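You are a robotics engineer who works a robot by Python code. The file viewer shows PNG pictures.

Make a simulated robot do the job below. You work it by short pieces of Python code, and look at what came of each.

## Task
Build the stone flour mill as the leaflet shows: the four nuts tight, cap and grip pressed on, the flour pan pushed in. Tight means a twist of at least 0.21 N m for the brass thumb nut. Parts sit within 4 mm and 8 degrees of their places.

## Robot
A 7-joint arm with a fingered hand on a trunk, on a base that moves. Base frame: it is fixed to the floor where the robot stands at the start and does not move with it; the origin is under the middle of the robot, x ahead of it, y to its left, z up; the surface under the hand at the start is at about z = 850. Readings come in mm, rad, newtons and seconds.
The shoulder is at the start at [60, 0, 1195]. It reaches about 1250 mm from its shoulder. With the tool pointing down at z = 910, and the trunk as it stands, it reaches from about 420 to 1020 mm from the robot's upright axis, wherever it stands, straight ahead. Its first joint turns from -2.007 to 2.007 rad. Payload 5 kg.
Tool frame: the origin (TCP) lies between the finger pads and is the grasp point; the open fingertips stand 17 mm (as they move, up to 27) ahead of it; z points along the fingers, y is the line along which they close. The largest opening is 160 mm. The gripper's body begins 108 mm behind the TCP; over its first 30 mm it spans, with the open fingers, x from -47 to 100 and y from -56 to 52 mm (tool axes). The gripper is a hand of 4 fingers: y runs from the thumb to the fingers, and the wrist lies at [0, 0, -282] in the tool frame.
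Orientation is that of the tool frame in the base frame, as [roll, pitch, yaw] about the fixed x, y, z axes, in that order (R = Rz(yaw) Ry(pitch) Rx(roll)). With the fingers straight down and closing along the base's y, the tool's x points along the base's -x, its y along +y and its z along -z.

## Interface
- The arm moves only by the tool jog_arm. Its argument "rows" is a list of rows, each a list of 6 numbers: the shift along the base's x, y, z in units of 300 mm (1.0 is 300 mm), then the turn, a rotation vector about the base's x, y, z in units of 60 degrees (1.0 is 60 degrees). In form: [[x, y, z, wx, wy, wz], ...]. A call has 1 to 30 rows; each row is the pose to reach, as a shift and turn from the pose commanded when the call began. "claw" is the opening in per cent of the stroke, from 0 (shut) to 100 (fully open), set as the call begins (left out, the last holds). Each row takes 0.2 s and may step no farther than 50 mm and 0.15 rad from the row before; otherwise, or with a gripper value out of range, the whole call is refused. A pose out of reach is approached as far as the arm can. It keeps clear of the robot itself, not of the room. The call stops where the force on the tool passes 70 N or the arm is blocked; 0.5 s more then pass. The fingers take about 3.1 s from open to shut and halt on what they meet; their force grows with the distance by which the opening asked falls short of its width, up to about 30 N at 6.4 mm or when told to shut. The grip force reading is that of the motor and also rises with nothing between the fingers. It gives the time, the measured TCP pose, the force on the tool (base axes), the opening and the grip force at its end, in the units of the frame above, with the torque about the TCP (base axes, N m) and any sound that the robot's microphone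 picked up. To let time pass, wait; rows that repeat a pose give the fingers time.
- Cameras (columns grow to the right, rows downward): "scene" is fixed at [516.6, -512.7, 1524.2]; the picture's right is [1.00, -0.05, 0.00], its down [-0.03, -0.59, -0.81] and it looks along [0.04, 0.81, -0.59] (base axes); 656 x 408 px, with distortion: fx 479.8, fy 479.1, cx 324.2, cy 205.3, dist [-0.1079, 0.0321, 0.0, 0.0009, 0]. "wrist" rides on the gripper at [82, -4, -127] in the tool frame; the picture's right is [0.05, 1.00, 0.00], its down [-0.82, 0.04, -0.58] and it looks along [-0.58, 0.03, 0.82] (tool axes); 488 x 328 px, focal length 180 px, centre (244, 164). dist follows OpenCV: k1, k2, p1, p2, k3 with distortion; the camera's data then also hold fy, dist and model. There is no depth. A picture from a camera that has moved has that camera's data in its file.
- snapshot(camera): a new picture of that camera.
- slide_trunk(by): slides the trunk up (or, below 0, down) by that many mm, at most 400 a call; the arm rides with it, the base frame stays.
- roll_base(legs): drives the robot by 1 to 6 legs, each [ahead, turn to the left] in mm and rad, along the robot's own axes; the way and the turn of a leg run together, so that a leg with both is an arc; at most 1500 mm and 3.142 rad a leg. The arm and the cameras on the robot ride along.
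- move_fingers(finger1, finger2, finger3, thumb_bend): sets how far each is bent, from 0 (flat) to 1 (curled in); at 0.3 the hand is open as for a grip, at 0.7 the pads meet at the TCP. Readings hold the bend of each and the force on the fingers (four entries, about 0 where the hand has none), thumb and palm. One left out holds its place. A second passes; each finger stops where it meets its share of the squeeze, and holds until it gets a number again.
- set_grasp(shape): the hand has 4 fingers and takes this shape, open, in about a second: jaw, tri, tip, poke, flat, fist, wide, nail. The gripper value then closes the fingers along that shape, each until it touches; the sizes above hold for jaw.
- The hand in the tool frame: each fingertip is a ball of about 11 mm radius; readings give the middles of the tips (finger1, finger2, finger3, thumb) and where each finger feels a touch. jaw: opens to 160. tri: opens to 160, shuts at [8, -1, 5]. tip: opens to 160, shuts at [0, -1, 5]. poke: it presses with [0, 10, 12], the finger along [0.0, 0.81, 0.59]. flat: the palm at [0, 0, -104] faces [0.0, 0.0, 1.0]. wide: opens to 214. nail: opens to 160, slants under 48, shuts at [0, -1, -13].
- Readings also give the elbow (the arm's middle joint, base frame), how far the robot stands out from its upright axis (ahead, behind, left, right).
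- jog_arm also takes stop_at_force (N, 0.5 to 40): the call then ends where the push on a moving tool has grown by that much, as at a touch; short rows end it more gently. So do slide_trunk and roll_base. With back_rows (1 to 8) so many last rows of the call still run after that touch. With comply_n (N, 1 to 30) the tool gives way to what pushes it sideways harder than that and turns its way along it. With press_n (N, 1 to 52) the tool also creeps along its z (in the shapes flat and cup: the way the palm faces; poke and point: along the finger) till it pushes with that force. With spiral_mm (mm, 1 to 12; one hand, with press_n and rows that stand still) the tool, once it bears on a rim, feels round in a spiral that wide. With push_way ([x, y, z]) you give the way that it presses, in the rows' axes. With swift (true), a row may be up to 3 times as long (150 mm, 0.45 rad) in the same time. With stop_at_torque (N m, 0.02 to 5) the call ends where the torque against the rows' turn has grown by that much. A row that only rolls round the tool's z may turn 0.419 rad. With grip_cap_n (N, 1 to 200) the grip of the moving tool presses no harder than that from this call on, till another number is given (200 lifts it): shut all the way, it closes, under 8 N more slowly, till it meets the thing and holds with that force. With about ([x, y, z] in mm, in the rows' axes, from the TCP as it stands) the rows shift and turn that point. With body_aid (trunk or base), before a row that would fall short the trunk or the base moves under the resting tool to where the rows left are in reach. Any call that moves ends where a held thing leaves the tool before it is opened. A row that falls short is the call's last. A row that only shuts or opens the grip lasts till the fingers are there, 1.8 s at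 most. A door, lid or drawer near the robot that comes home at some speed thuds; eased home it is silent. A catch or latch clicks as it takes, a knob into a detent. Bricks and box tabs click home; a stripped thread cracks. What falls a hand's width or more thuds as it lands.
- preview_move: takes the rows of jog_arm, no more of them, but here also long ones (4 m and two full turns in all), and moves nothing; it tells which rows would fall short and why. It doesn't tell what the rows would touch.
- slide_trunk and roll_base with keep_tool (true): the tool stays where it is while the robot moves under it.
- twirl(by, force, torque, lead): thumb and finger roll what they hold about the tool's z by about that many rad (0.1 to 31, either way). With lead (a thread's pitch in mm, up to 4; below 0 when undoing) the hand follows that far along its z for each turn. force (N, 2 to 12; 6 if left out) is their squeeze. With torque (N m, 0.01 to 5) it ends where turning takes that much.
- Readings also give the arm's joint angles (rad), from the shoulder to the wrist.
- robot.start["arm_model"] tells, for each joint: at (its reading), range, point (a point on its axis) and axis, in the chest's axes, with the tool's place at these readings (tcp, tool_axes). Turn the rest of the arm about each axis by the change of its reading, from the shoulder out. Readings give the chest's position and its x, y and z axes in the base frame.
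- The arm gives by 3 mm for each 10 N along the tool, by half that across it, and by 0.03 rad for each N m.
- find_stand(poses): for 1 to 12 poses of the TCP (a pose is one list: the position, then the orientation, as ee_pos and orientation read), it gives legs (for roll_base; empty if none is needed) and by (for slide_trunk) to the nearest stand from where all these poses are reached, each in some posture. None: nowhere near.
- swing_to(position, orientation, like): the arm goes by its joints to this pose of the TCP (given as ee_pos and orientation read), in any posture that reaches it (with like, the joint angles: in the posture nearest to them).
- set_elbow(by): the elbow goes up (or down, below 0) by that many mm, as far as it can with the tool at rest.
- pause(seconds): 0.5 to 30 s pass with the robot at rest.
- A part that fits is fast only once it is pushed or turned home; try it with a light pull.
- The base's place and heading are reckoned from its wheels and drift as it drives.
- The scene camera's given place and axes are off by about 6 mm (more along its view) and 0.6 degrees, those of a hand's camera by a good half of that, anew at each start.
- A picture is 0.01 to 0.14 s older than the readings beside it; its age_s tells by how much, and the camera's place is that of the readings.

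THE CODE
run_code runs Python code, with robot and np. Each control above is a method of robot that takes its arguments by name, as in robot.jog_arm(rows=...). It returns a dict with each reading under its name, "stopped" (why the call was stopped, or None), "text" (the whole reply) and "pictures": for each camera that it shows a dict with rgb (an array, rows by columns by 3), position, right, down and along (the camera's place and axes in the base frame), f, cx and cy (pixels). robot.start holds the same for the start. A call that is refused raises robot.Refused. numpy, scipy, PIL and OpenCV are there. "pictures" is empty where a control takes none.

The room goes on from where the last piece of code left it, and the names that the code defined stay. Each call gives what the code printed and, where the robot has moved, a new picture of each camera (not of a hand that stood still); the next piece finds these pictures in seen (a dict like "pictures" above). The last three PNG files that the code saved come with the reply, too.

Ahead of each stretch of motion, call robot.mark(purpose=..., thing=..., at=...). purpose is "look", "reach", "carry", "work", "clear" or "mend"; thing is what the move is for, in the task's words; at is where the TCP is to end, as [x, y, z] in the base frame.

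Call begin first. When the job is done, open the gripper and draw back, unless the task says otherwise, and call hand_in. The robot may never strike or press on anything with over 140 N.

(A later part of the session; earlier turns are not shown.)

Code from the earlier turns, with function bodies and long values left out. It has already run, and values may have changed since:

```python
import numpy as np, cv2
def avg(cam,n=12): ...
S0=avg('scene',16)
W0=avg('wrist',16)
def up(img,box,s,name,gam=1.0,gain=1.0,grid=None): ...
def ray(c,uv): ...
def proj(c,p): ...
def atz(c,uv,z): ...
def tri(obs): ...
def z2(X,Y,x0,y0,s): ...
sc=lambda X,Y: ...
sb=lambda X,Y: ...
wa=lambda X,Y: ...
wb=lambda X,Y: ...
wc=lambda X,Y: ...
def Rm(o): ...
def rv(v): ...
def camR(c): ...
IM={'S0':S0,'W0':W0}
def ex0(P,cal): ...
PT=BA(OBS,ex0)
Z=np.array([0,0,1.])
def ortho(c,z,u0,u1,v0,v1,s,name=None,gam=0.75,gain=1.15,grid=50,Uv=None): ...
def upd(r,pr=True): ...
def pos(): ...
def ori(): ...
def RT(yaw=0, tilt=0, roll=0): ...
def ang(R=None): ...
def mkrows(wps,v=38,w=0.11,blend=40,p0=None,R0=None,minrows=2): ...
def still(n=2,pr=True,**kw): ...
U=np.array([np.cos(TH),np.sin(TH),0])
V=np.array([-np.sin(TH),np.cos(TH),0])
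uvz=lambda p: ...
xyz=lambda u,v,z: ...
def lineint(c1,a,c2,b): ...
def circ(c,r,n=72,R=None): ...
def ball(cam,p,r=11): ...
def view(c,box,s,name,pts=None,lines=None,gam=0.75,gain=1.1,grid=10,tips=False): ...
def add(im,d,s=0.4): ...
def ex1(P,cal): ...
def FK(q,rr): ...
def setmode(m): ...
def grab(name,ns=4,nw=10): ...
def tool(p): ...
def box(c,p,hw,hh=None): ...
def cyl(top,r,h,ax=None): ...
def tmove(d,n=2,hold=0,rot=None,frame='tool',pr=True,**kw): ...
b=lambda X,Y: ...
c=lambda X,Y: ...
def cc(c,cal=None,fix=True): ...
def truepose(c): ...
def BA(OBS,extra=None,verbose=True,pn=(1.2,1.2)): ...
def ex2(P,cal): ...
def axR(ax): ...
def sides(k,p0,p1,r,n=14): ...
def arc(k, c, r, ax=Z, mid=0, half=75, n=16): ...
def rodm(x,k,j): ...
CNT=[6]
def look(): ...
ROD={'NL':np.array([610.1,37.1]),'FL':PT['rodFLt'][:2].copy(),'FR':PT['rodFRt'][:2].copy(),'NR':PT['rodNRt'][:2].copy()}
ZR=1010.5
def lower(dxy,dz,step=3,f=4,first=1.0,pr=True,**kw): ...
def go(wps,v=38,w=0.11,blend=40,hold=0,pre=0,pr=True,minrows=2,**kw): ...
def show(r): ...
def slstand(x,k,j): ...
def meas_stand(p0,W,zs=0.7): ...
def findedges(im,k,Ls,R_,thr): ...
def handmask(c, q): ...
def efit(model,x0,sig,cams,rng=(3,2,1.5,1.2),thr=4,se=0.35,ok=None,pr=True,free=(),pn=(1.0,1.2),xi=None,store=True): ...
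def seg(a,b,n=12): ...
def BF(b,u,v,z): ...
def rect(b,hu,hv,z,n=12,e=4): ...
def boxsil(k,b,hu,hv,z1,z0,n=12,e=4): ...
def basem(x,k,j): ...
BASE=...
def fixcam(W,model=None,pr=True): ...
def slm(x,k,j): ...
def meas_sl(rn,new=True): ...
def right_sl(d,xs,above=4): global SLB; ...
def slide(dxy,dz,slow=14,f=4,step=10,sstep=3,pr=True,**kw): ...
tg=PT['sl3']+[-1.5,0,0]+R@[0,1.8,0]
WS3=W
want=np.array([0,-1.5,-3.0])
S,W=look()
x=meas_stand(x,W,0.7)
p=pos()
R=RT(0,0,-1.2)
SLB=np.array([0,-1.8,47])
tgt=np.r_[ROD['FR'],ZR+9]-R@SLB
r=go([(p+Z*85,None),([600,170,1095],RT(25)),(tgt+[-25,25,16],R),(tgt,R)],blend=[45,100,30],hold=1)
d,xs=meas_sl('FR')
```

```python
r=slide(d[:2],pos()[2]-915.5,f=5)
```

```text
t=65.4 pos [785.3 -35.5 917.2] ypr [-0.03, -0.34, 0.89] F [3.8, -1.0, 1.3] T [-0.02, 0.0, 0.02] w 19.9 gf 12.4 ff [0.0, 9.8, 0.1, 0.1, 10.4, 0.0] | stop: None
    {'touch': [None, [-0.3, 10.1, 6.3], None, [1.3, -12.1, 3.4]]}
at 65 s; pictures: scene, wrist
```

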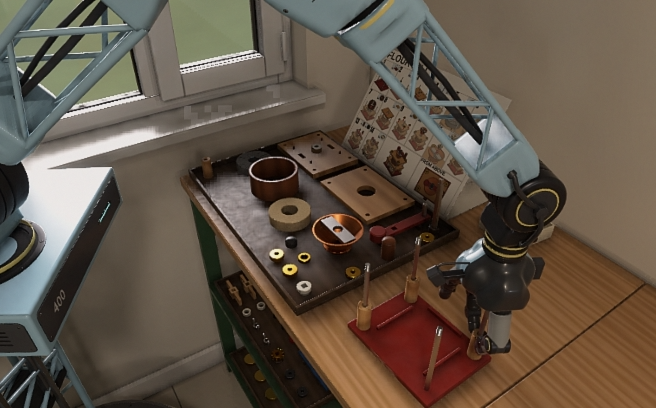

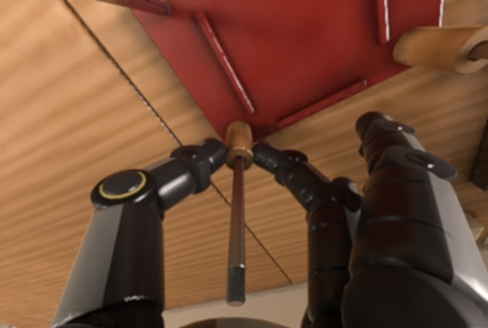

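```python
def poly(P,r,step=6):
    out=[]
    for a,b in zip(P[:-1],P[1:]):
        a=np.array(a,float);b=np.array(b,float); n=max(2,int(np.linalg.norm(b-a)/step)); out+=[np.r_[a+(b-a)*t,r] for t in np.linspace(0,1,n)]
    return out
def gridbox(x0,x1,y0,y1,z0,z1,r=6):
    f=lambda a,b:np.linspace(a+r,b-r,max(2,int((b-a)/12)))
    return [np.array([x,y,z,r]) for x in f(x0,x1) for y in f(y0,y1) for z in f(z0,z1)]
def finger(x,ty,s=1,tz=6):
    # ty: |y| of the tip centre
    if ty>110: P=[(x,38,-108),(x,75,-66),(x,98,-35),(x,124,-14)]
    elif s>0: P=[(x,38,-108),(x,50+0.24*ty,-54),(x,24+0.72*ty,-18),(x,ty,tz)]
    else: P=[(x,-40,-108),(x,-(55+0.3*ty),-56),(x,-(20+0.75*ty),-18),(x,-ty,4)]
    rr=(13,12.5,11) if s>0 else (16,14,11.5)
    return poly(P[0:2],rr[0])+poly(P[1:3],rr[1])+poly(P[2:4],rr[2])
BODY=gridbox(-50,50,-57,54,-167,-104)+gridbox(-68,-45,-16,16,-162,-120)+gridbox(50,106,-26,20,-152,-106)+poly([(0,0,-170),(0,0,-200)],32)+poly([(0,0,-235),(0,0,-300)],55)
def hand(shape,w,idle=(97,124)):
    ty=w/2+11; H=BODY+finger(0,ty)+finger(0,ty+2,-1)
    for x in (30,-30):
        if shape=='jaw': H=H+finger(x,ty)
        else:
            for i in idle: H=H+finger(x,i,1,3.6)
    return np.array(H)
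def dbox(Q,lo,hi):
    d=np.maximum(np.maximum(np.array(lo)-Q,Q-np.array(hi)),0); return np.linalg.norm(d,axis=1)
def dcyl(P,c,r,z0,z1):
    h=np.maximum(np.linalg.norm(P[:,:2]-np.array(c)[:2],axis=1)-r,0); v=np.maximum(np.maximum(z0-P[:,2],P[:,2]-z1),0); return np.hypot(h,v)
TB=np.c_[U,V,Z]
OBST={'sill':('b',(0,360,966),(900,520,997)),'wall':('b',(0,398,0),(1200,600,966)),'win':('b',(0,470,966),(1200,600,2000)),'table':('b',(445,-900,800),(1090,398,854)),'tray':('b',(465,-178,800),(872,380,861)),
'twN':('b',(463,-178,850),(471,380,873)),'twF':('b',(864,-178,850),(872,380,873)),'twL':('b',(463,373,850),(872,381,873)),'twR':('b',(463,-181,850),(872,-173,873)),
'casing':('c',xyz(620,208,0),60,860,918),'bed':('c',PT['bed'],48,860,883),'runner':('c',PT['runner'],48,860,887)}
def clear(p,R,H,skip=(),top=3,ob=None):
    P=np.array(p)+H[:,:3]@R.T; Q=P@TB; out=[]
    for n,o in (ob or OBST).items():
        if n in skip: continue
        d=(dbox(Q,o[1],o[2]) if o[0]=='b' else dcyl(P,*o[1:]) if o[0]=='c' else o[1](P))-H[:,3]; i=d.argmin(); out.append((round(float(d[i]),1),n,H[i,:3].round().astype(int).tolist()))
    return sorted(out)[:top]
x4=efit(slstand,PT['sl4'],[3,3,0.7],[WS3,IM['W14'] if 'W14' in IM else WS3][:1]); print(x4,uvz(x4),CNT)
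H=hand('tip',42)
for yaw in (110,120,130,140,150):
    for tilt in (15,25,35):
        R=RT(yaw,tilt); p=x4-Z*8.5-R@[0,-1.5,5]
        print(yaw,tilt,clear(p,R,H))
print((RT(120,30)@np.eye(3)).round(2))
```

```text
fit [268.36 553.27 912.37] sd [0.23 0.76 0.63] n 68 mad 0.2 []
[268.36 553.27 912.37] [506.01 349.4  912.37] [16]
110 15 [(-13.0, 'sill', [-30, 58, -78]), (-6.9, 'wall', [-30, 97, 4]), (19.0, 'twN', [0, 32, 6])]
110 25 [(-13.0, 'sill', [-30, 69, -60]), (-4.9, 'wall', [-30, 97, 4]), (19.0, 'twN', [0, 32, 6])]
110 35 [(-10.2, 'sill', [-30, 89, -47]), (-2.1, 'wall', [-30, 97, 4]), (19.1, 'twN', [0, 32, 6])]
120 15 [(-13.0, 'sill', [-30, 69, -60]), (9.8, 'wall', [-30, 97, 4]), (18.9, 'twN', [0, 32, 6])]
120 25 [(-6.0, 'sill', [-30, 77, -47]), (11.9, 'wall', [-30, 97, 4]), (19.0, 'twN', [0, 32, 6])]
120 35 [(2.4, 'sill', [-30, 82, -40]), (14.7, 'wall', [-30, 97, 4]), (19.1, 'twN', [0, 32, 6])]
130 15 [(-2.2, 'sill', [-30, 73, -54]), (19.0, 'twN', [0, 32, 6]), (25.0, 'twL', [0, -34, 4])]
130 25 [(7.2, 'sill', [-30, 82, -40]), (19.0, 'twN', [0, 32, 6]), (25.1, 'twL', [0, -34, 4])]
130 35 [(14.9, 'sill', [-30, 86, -32]), (19.1, 'twN', [0, 32, 6]), (19.8, 'casing', [100, -20, -112])]
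140 15 [(-11.5, 'sill', [0, -65, -56]), (19.1, 'twN', [0, 32, 6]), (22.7, 'twL', [0, -34, 4])]
140 25 [(-1.8, 'sill', [0, -65, -56]), (19.2, 'twN', [0, 32, 6]), (22.7, 'twL', [0, -34, 4])]
140 35 [(8.3, 'sill', [0, -65, -56]), (18.3, 'casing', [100, -20, -112]), (19.2, 'twN', [0, 32, 6])]
150 15 [(-16.0, 'sill', [0, -59, -69]), (13.9, 'wall', [0, -65, -56]), (19.5, 'twN', [0, 32, 6])]
150 25 [(-11.4, 'sill', [0, -62, -62]), (19.5, 'twN', [0, 32, 6]), (20.6, 'wall', [0, -46, -18])]
150 35 [(-1.2, 'sill', [0, -65, -56]), (18.3, 'casing', [100, -20, -112]), (19.6, 'twN', [0, 32, 6])]
[[ 0.43 -0.87 -0.25]
 [-0.75 -0.5   0.43]
 [-0.5   0.   -0.87]]
at 65 s; pictures: none, as the robot has not moved
```

```python
S,W=look(); 
R4=RT(132,35); g4=x4-Z*8.5-R4@[0,-1.5,5]; pre4=g4-R4[:,2]*30-V*8
p=pos()
wps=[([p[0],p[1],1065],None),(xyz(560,0,1090),RT(60,15)),(g4-R4[:,2]*110-V*35,R4),(pre4,R4)]
rows=mkrows(wps,v=46,w=0.14,blend=[30,120,40]); print(len(rows))
print(robot.preview_move(rows=rows[:30])['text'])
def checkrows(rows,H,skip=(),p0=None,R0=None,ob=None):
    p0=pos() if p0 is None else p0; R0=ori() if R0 is None else R0
    best=[]
    for i,rw in enumerate(rows):
        rw=np.array(rw); c=clear(p0+rw[:3]*300,rv(rw[3:]*np.radians(60))@R0,H,skip,1,ob)[0]; best.append((c[0],i,c[1],c[2]))
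    return sorted(best)[:3]
print(checkrows(rows,H),clear(g4,R4,H))
st=np.diff(np.vstack([np.zeros(6),rows]),axis=0); print((np.linalg.norm(st[:,:3],axis=1)*300).max(),(np.linalg.norm(st[:,3:],axis=1)*np.radians(60)).max())
```

```text
26
every row is in reach
fingertips at the last pose, as now bent (base frame): [[228.0, 450.0, 911.0], [268.0, 520.0, 927.0], [195.0, 486.0, 946.0], [299.0, 545.0, 929.0]]
[(27.6, 25, 'sill', [-30, 97, 4]), (32.3, 24, 'sill', [-30, 97, 4]), (50.5, 23, 'sill', [0, -34, 4])] [(17.3, 'sill', [0, -65, -56]), (18.6, 'casing', [100, -20, -112]), (19.1, 'twN', [0, 32, 6])]
44.451786014042504 0.13528804439054207
at 65 s; pictures: scene, wrist
```

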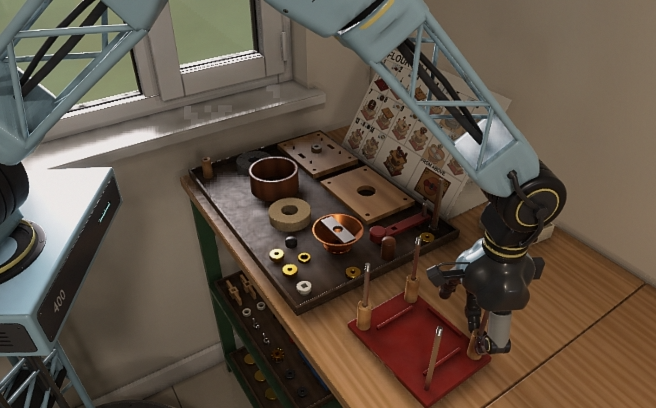

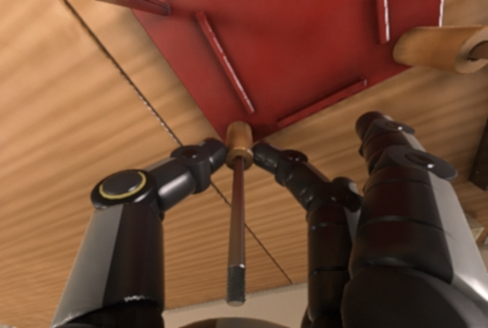

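```python
robot.mark(purpose='clear',thing='third wooden sleeve',at=[785,-36,1060])
r=still(2,claw=27,pr=False)
robot.mark(purpose='reach',thing='fourth wooden sleeve',at=g4.round().tolist())
wps[0]=([p[0],p[1],1070],None)
r=go(wps,v=46,w=0.14,blend=[30,120,40],hold=1)
S,W=look(); print(r['joint angles'])
def slstand2(x,k,j):
    t=np.array([x[0],x[1],x[2]]); b=t-Z*50
    return sides(k,b+Z*12,t,12.05)+[arc(k,t-Z*0.5,12.05,Z,180,75),arc(k,t,4.2,Z,180,175,24)]
x=efit(slstand2,x4,[3,3,0.7],[W,S0]); print(tool(x))
view(W,(150,90,330,328),5,'a.png',None,slstand2(x,cc(W),0),tips=True); view(S,(150,60,310,220),6,'b.png',None,None,tips=True);
```

```text
t=73.0 pos [285.3 530.7 933. ] ypr [131.93, -34.95, 0.03] F [0.6, -0.7, 1.0] T [-0.01, 0.0, -0.01] w 42.8 gf 0.1 ff [0.0, 0.0, 0.1, 0.1, 0.1, 0.1] | stop: None
[-0.073, 0.956, 1.023, 2.161, -0.524, 0.33, -2.571]
fit [268.85 555.87 911.47] sd [0.34 0.47 0.28] n 127 mad 0.21 []
[-12.02  -4.6   34.66]
at 73 s; pictures: scene, wrist, a.png, b.png
```

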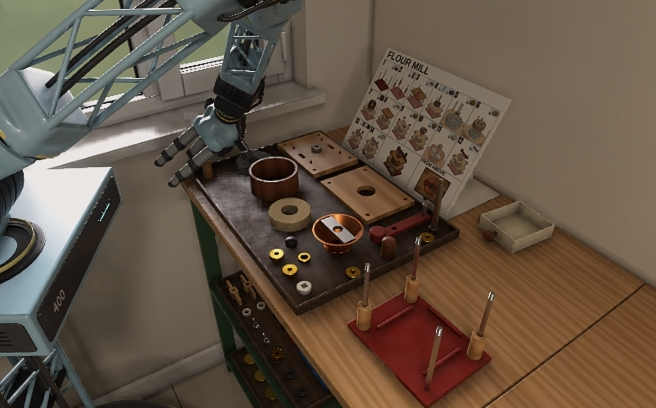

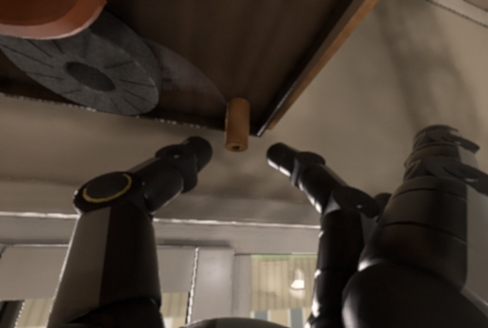

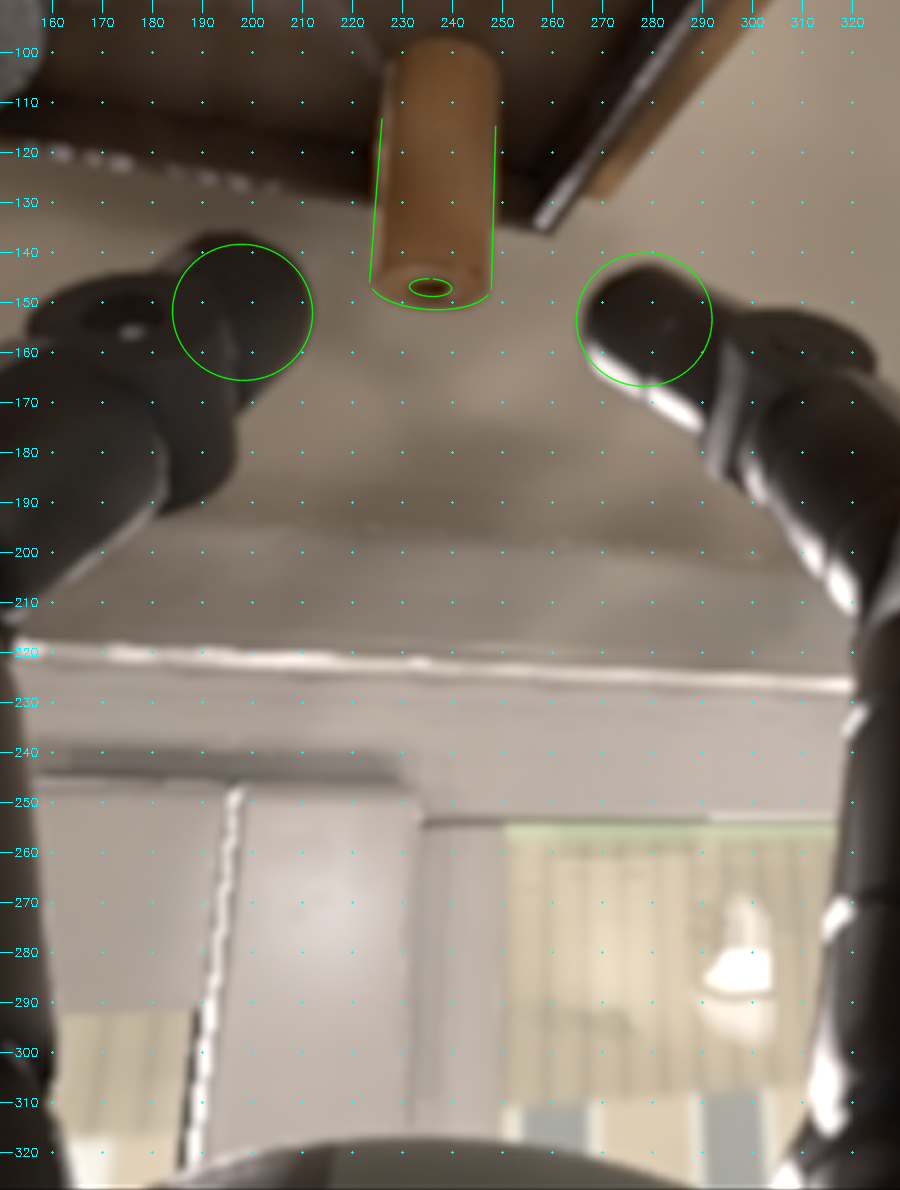

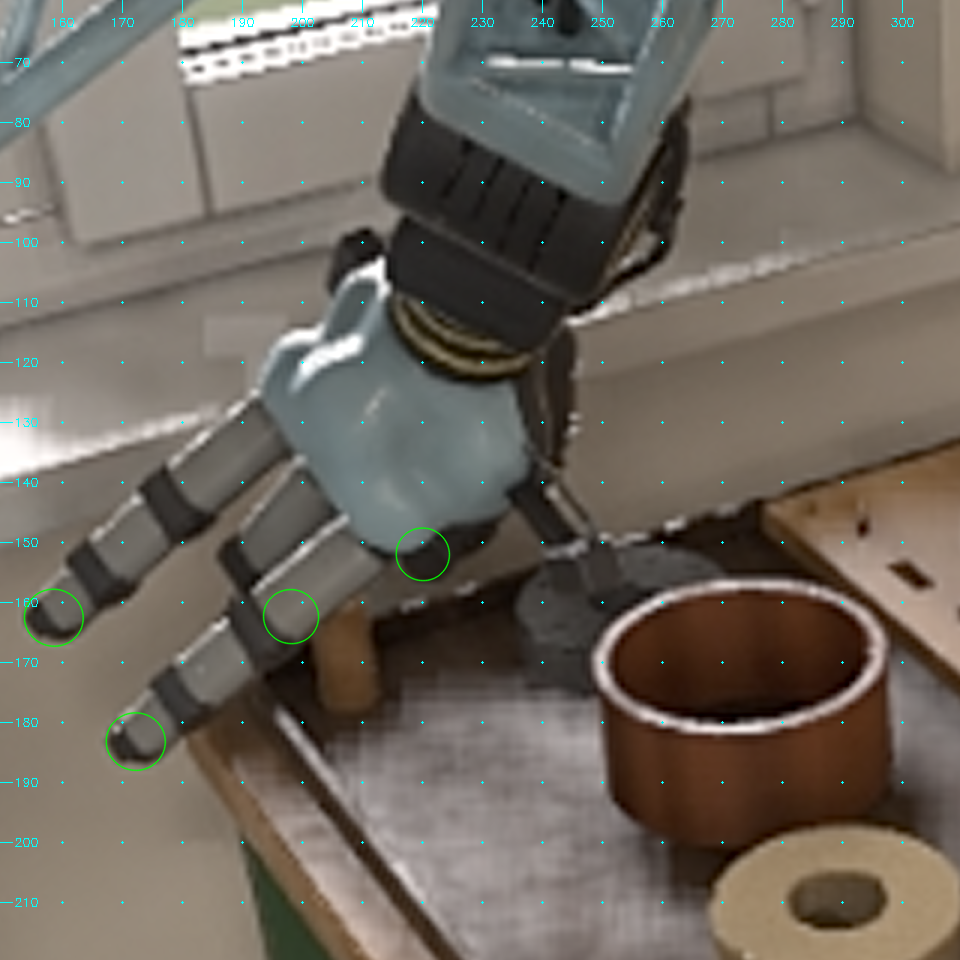

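```python
print('sill top',lineint(W,(240,222.5),W0,(423,50)),lineint(W,(240,222.5),WS3,(250,300)),lineint(W,(240,222.5),S0,(200,123.5)),'bottom',lineint(W,(240,197),W0,(400,50)),lineint(W,(240,197),WS3,(250,271)))
x4b=np.r_[(x[:2]+x4[:2])/2,912.2]; x4b[:2]+= (ori()[:,1]@(x-x4b))*ori()[:2,1]
g4=x4b-Z*9-ori()@[0,-1.2,5]
r=go([(g4,None)],v=10,stop_at_force=4)
S,W=look()
x=efit(slstand2,x4b,[1.5,1.5,0.7],[W]); print('pinch point in tool',tool(x-Z*9))
view(W,(180,95,300,195),9,'a.png',None,slstand2(x,cc(W),0),tips=True);
```

```text
sill top [494.83 373.9  981.66] [488.27 400.27 981.01] [485.51 411.34 980.74] bottom [497.57 366.75 957.75] [491.34 392.35 953.59]
t=75.0 pos [272.3 551.6 906.6] ypr [131.93, -34.95, 0.03] F [0.5, 0.3, 1.1] T [-0.03, 0.03, 0.0] w 42.8 gf 0.1 ff [0.1, 0.0, 0.0, 0.1, 0.1, 0.0] | stop: None
fit [270.7  554.18 911.04] sd [0.62 0.68 0.33] n 61 mad 0.32 []
pinch point in tool [ 0.16 -0.54  5.45]
at 75 s; pictures: scene, wrist, a.png
```

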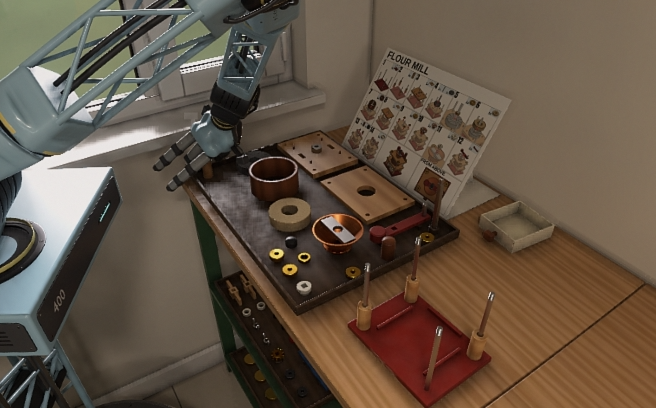

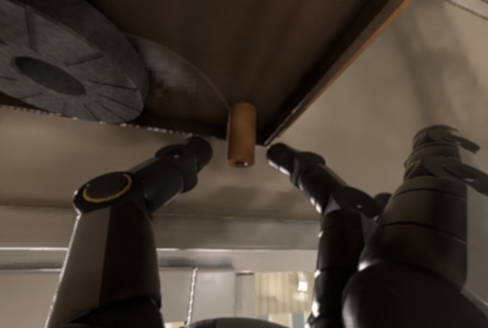

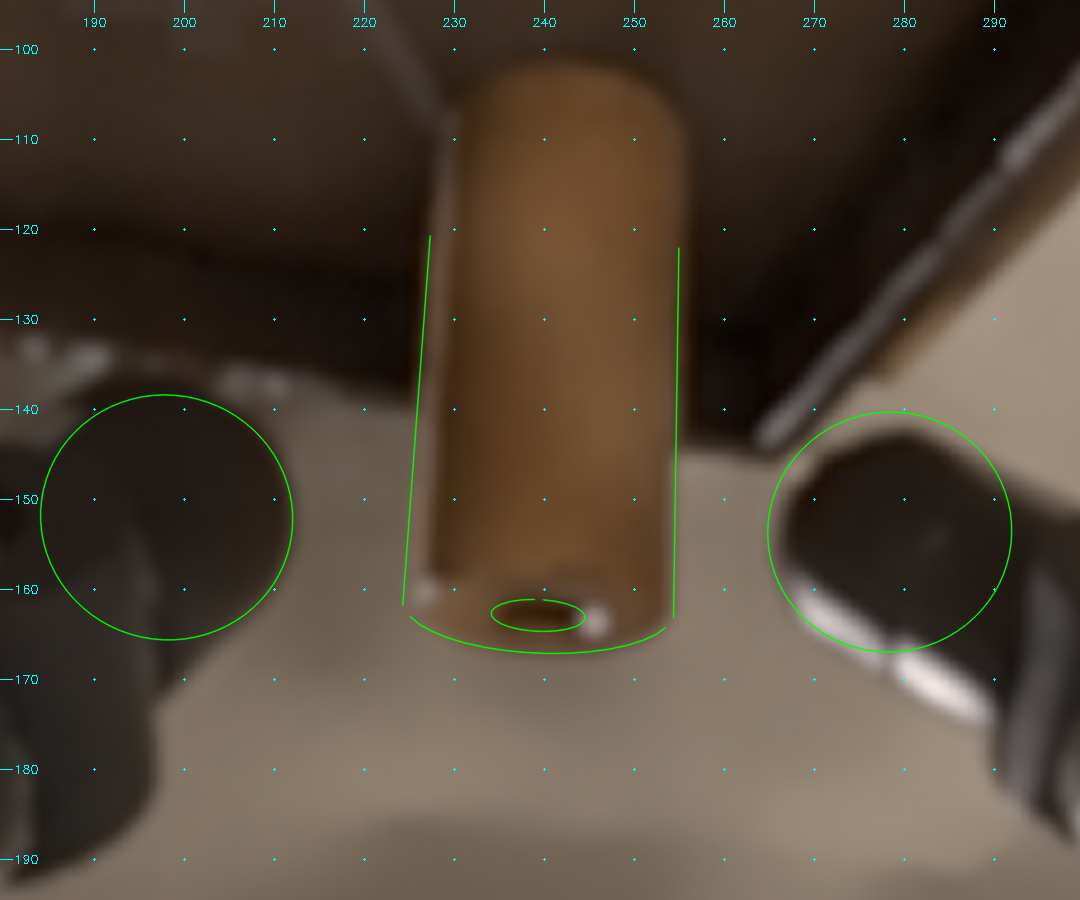

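```python
OBST['sill']=('b',(0,368,952),(900,520,984)); OBST['wall']=('b',(0,400,0),(1200,600,966))
r=still(7,claw=0,grip_cap_n=12)
assert r['finger forces'][1]>5
SLB=tool(np.r_[x[:2],x[2]-50]); print(SLB)
robot.mark(purpose='carry',thing='fourth wooden sleeve',at=[692,-94,912])
p=pos(); R=RT(5,35); tgt=np.r_[ROD['NR'],ZR+9]-R@SLB
wps=[(p+Z*25-V*10,None),(p+Z*95-V*90,None),(xyz(520,-150,1100),RT(40,35)),(tgt+[-15,15,22],R),(tgt,R)]
rows=mkrows(wps,v=44,w=0.135,blend=[20,50,100,20]); print(len(rows),checkrows(rows,H)); print(robot.preview_move(rows=rows)['text'])
r=go(wps,v=44,w=0.135,blend=[20,50,100,20],hold=1)
def slm(x,k,j):
    ax=np.array([x[3],x[4],100.]);ax/=np.linalg.norm(ax); b=x[:3]; t=b+ax*50; r=12.05
    if j==0: return sides(k,b+ax*2,b+ax*28,r)+[arc(k,b+ax*0.5,r,ax,0,85),arc(k,t-ax*0.5,r,ax,180,70),arc(k,t,4.2,ax,180,175,24)]
    return sides(k,b+ax*1,b+ax*8,r,6)+[arc(k,b+ax*0.5,r,ax,0,85)]
d,xs=meas_sl('NR')
```

```text
t=77.7 pos [272.4 551.3 906.8] ypr [131.93, -34.95, -0.03] F [-0.04, 0.19, 0.13] T [0.02, 0.02, -0.01] w 18.1 gf 11.6 ff [0.0, 10.5, 0.0, 0.0, 10.7, 0.1] | stop: None
    {'touch': [None, [-1.8, 11.9, 7.3], None, [-0.6, -9.6, 5.3]]}
[23.53 -0.64 39.38]
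23 [(18.5, 0, 'sill', [-30, 95, -7]), (26.4, 1, 'sill', [0, -34, 4]), (57.3, 2, 'sill', [0, -34, 4])]
every row is in reach
fingertips at the last pose, as now bent (base frame): [[658.0, 1.0, 1046.0], [690.0, -74.0, 1062.0], [707.0, 6.0, 1081.0], [693.0, -114.0, 1063.0]]
t=82.7 pos [ 687.7  -92.5 1066.7] ypr [4.9, -35.07, 0.15] F [0.2, -0.1, -0.7] T [0.02, -0.04, 0.04] w 18.3 gf 11.9 ff [0.0, 10.2, 0.1, 0.0, 10.2, 0.0] | stop: None
    {'touch': [None, [-1.3, 12.1, 7.2], None, [-1.0, -11.2, 4.8]]}
fit [0.] sd [1.] n 86 mad 0.31 [[-1.01, 0.65, 2.05]]
fit [ 688.59  -91.26 1023.65    0.8    -0.33] sd [0.3  0.19 0.22 1.4  0.68] n 82 mad 0.28 []
to go [  4.2   -4.1  -13.15] tilt% [ 0.8  -0.33] in tool [24.34  0.32 38.02]
at 83 s; pictures: scene, wrist, a.png
```

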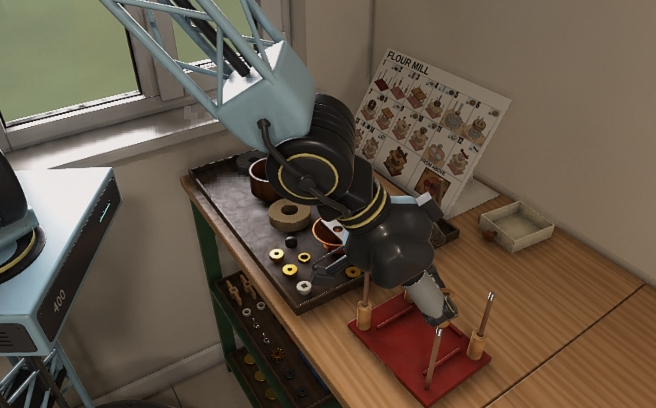

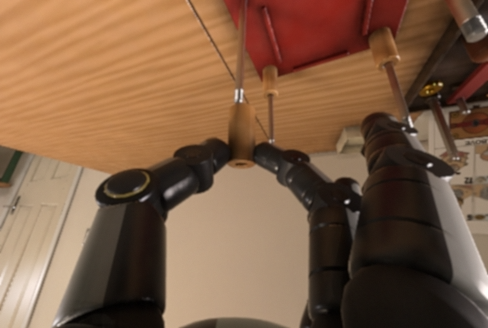

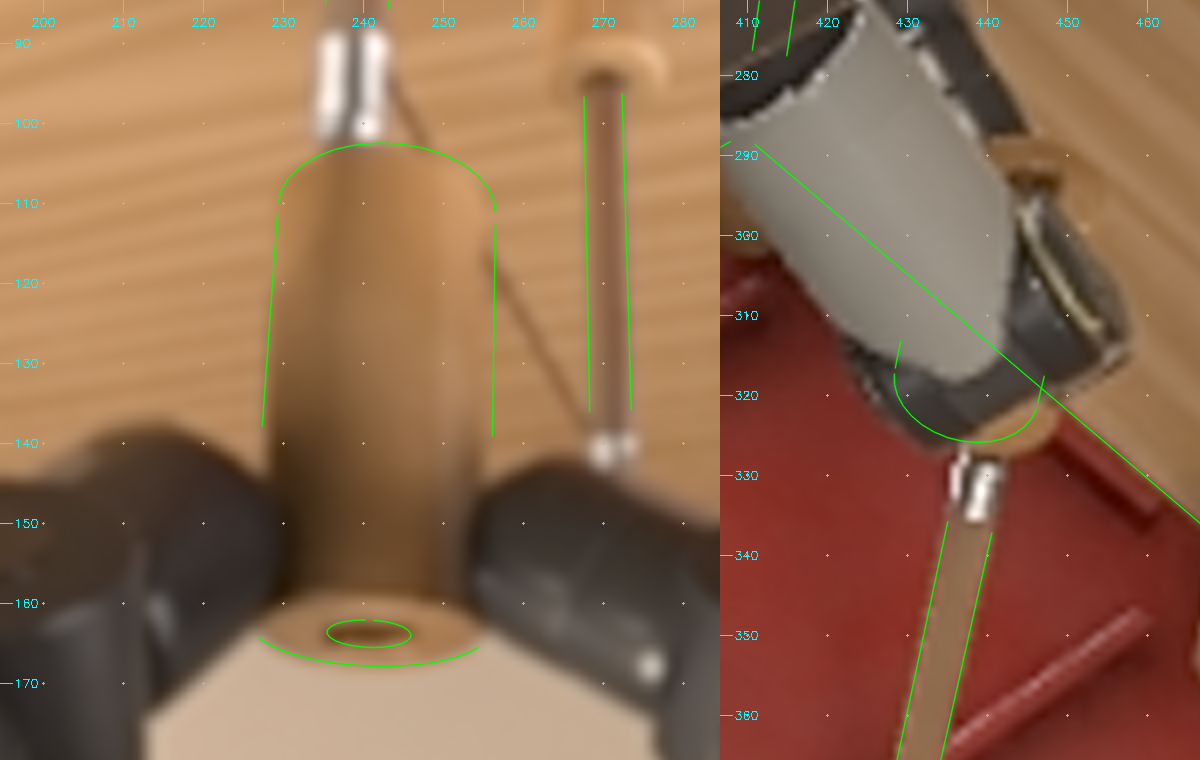

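```python
def slm(x,k,j):
    ax=np.array([x[3],x[4],100.]);ax/=np.linalg.norm(ax); b=x[:3]; t=b+ax*50; r=12.05
    if j==0: return sides(k,b+ax*2,b+ax*28,r)+[arc(k,b+ax*0.5,r,ax,0,85),arc(k,t-ax*0.5,r,ax,180,70),arc(k,t,4.2,ax,180,175,24)]
    return [arc(k,b+ax*0.5,r,ax,40,45),arc(k,t-ax*0.5,r,ax,130,50,12),arc(k,t,4.2,ax,180,100,10)]
S,W=IM['S%d'%CNT[0]],IM['W%d'%CNT[0]]; tp,tR=truepose(W)
xs=efit(slm,[692,-91.3,1022.5,0,0],[2.5,2.5,2,3,3],[W,S])
d=np.r_[ROD['NR']-xs[:2],ZR-xs[2]]; print(d,tR.T@(xs[:3]-tp))
view(S,(420,280,470,345),14,'a.png',None,slm(xs,cc(S),1)+basem(BASE,cc(S),0)); view(W,(205,75,275,175),10,'b.png',None,slm(xs,cc(W),0)+basem(BASE,cc(W),0)+[circ([*ROD['NR'],ZR],4)]);
```

```text
fit [ 693.19  -91.48 1022.15   -0.24    0.86] sd [0.42 0.18 0.14 1.   0.64] n 102 mad 0.27 []
[ -0.41  -3.88 -11.65] [21.47 -0.3  41.88]
at 83 s; pictures: a.png, b.png
```

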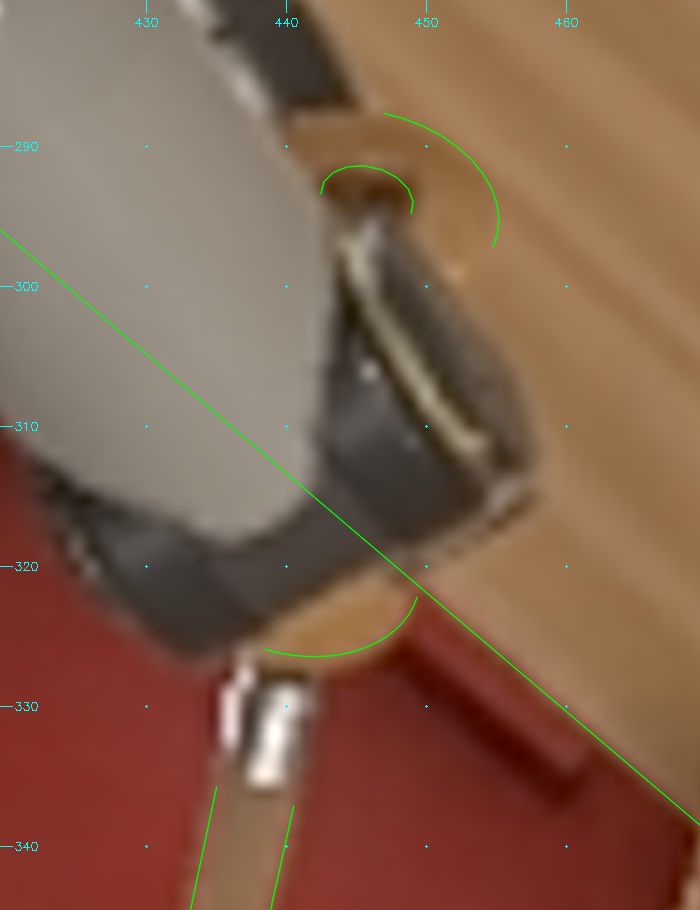

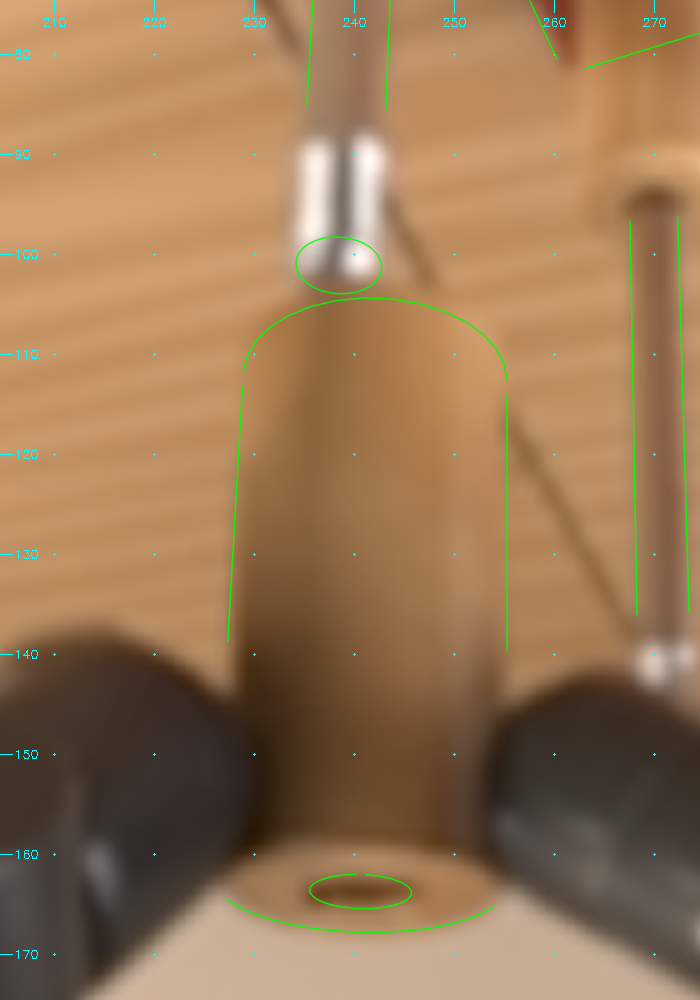

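```python
SLB=tR.T@(xs[:3]-tp)
r=go([(pos()+d+Z*5,None)],v=10,hold=1)
d,xs=meas_sl('NR')
```

```text
t=83.5 pos [ 688.6  -97.3 1060.8] ypr [4.96, -35.07, 0.09] F [0.0, 0.5, -0.2] T [0.01, -0.03, 0.03] w 18.3 gf 12.5 ff [0.1, 10.2, 0.0, 0.0, 10.1, 0.1] | stop: None
    {'touch': [None, [-0.4, 12.0, 6.7], None, [-1.4, -10.7, 5.1]]}
fit [0.] sd [1.] n 82 mad 0.32 [[-1.05, 0.8, 1.2]]
fit [ 693.58  -96.43 1015.55    0.76    2.2 ] sd [0.39 0.19 0.15 0.96 0.65] n 111 mad 0.29 []
to go [-0.8   1.08 -5.05] tilt% [0.76 2.2 ] in tool [21.77 -0.51 41.48]
at 84 s; pictures: scene, wrist, a.png
```

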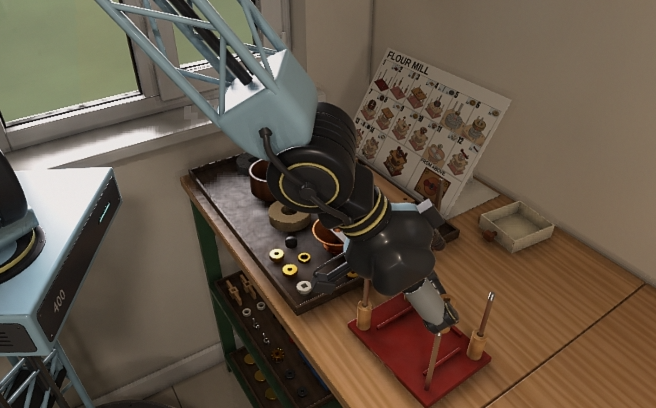

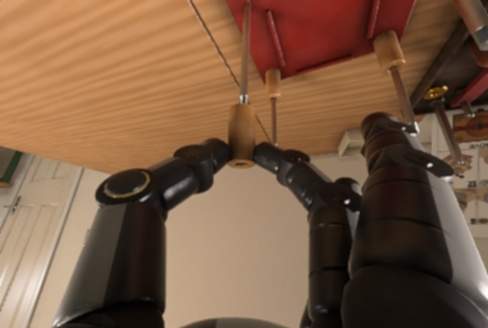

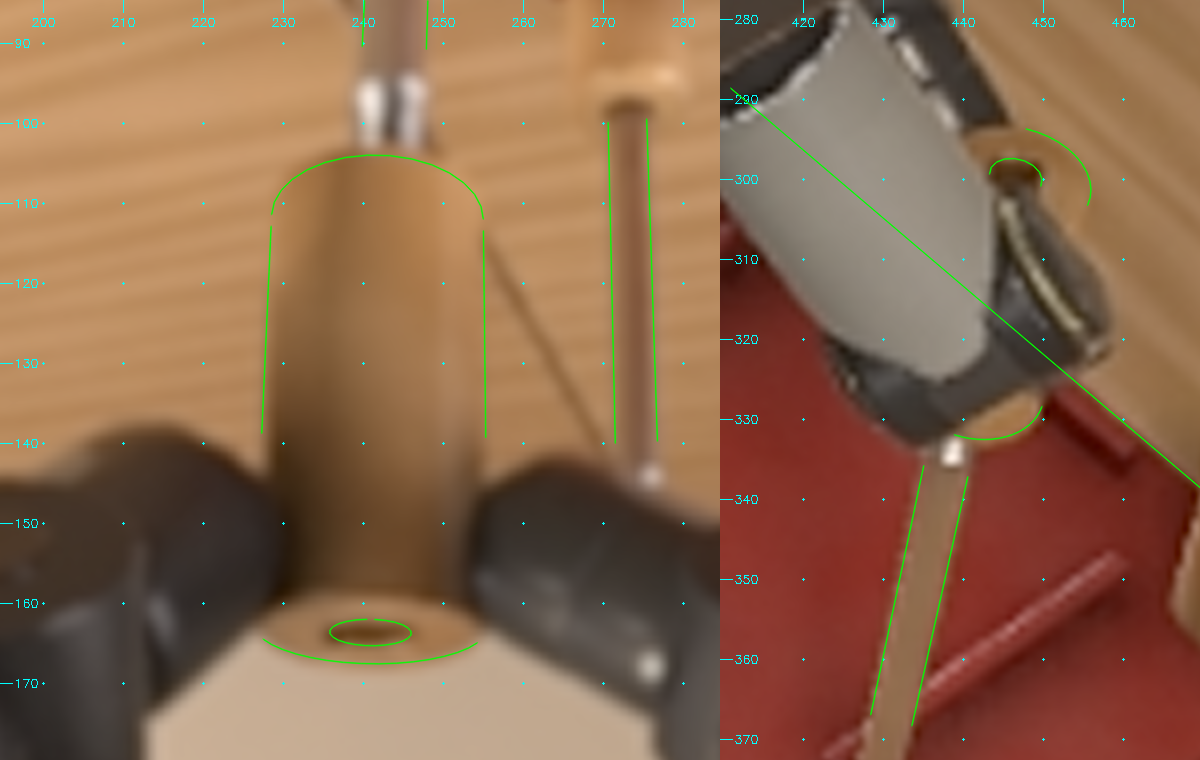

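```python
for n in ROD: OBST['r'+n]=('c',np.r_[ROD[n],0],4,860,ZR); OBST['s'+n]=('c',np.r_[ROD[n],0],12,860,914)
print([clear([*pos()[:2],z],ori(),hand('tip',44),('rNR','sNR'),2) for z in (911,950,1000)])
r=slide(d[:2],pos()[2]-911,f=5)
```

```text
[[(14.2, 'sNL', [30, 124, -14]), (22.2, 'rNL', [30, 124, -14])], [(22.2, 'rNL', [30, 124, -14]), (28.5, 'sNL', [30, 124, -14])], [(22.2, 'rNL', [30, 124, -14]), (55.2, 'rFL', [-30, 124, -14])]]
t=90.8 pos [686.6 -98.  912.5] ypr [4.96, -35.07, 0.09] F [0.7, -0.5, 1.7] T [-0.03, -0.01, 0.02] w 18.3 gf 12.1 ff [0.0, 11.6, 0.0, 0.1, 11.7, 0.0] | stop: stopped in row 19: the force on the tool changed by as much as was asked; the commanded pose now lies on the row's line, as far along as the tool got
    {'touch': [None, [-1.5, 12.4, 7.0], None, [-2.8, -11.2, 5.0]]}
at 91 s; pictures: scene, wrist
```

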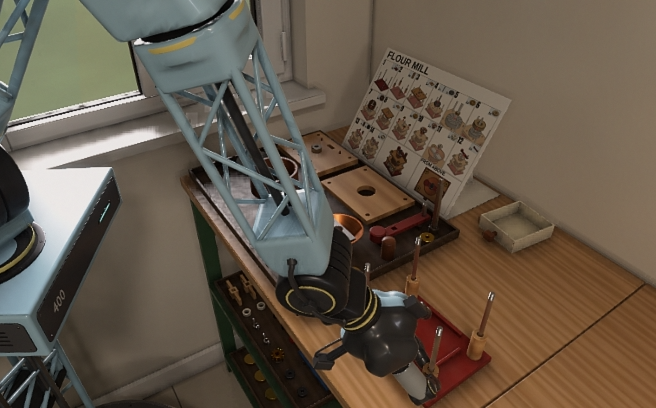

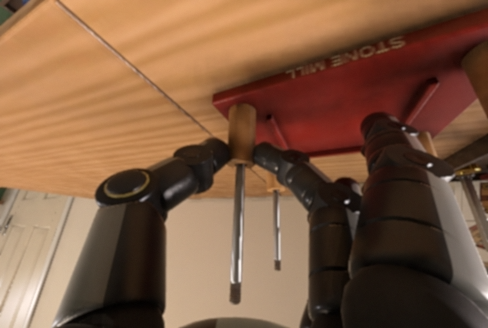

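```python
OBST['spindle']=('c',PT['spindle'],8,860,1000)
def leaf(P):
    Q=P@TB; d=(890+0.57*(Q[:,2]-855)-Q[:,0])*0.869; dv=np.maximum(np.maximum(-125-Q[:,1],Q[:,1]-285),0); dz=np.maximum(Q[:,2]-1150,0)
    return np.where((dv>0)|(dz>0),np.sqrt(np.maximum(d,0)**2+dv**2+dz**2),d)
OBST['leaf']=('f',leaf)
p=pos(); R=RT(29.5); tg=PT['boss'].copy(); print(tg,uvz(tg))
wps=[(p-ori()[:,2]*50,None),(p-ori()[:,2]*60+Z*115,None),(xyz(740,200,1040),R),([tg[0],tg[1],950],R)]
rows=mkrows(wps,v=44,w=0.135,blend=[25,30,60]); print(len(rows),checkrows(rows[:8],hand('jaw',160),('sNR',)),checkrows(rows,hand('jaw',100),('sNR',))); print(robot.preview_move(rows=rows)['text'])
```

```text
[552.41 623.51 899.49] [787.83 270.66 899.49]
24 [(30.4, 5, 'rNL', [30, 91, 6]), (32.2, 0, 'sNL', [30, 90, -18]), (32.6, 1, 'sNL', [30, 91, 6])] [(16.9, 23, 'sill', [0, 68, -18]), (22.9, 22, 'sill', [0, 68, -18]), (29.4, 6, 'rNL', [30, 61, 6])]
every row is in reach
fingertips at the last pose, as now bent (base frame): [[479.0, 695.0, 946.0], [544.0, 641.0, 944.0], [531.0, 724.0, 946.0], [563.0, 607.0, 946.0]]
at 91 s; pictures: scene, wrist
```

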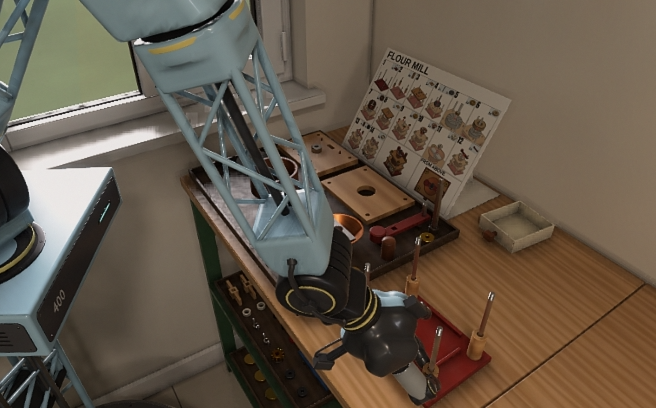

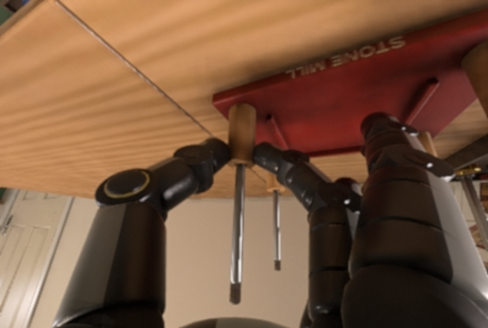

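```python
robot.mark(purpose='clear',thing='fourth wooden sleeve',at=(p-ori()[:,2]*60+Z*115).round().tolist())
r=upd(robot.set_grasp(shape='jaw'))
robot.mark(purpose='reach',thing='lower board with the bearing boss',at=[552,624,902])
r=go(wps,v=44,w=0.135,blend=[25,30,60],hold=1,claw=30)
S,W=look(); print(r['fingertips'])
view(W,(0,0,488,328),3,'a.png',PT,grid=50); view(S,(335,225,510,408),5,'b.png',None,basem(BASE,cc(S),0));
```

```text
t=91.7 pos [686.5 -98.  912. ] ypr [4.96, -35.07, 0.09] F [0.0, -0.1, -1.1] T [0.01, 0.0, -0.01] w 159.6 gf 0.2 ff [0.1, 0.0, 0.0, 0.0, 0.1, 0.0] | stop: None
t=97.1 pos [552.3 626.3 950.8] ypr [29.66, 0.17, 0.21] F [0.0, -0.7, -0.3] T [-0.04, 0.01, 0.01] w 47.5 gf 0.0 ff [0.0, 0.0, 0.0, 0.0, 0.1, 0.0] | stop: None
[[30.1, 34.3, 6.0], [0.4, 34.6, 6.0], [-30.7, 34.1, 6.4], [0.9, -37.7, 4.6]]
at 97 s; pictures: scene, wrist, a.png, b.png
```

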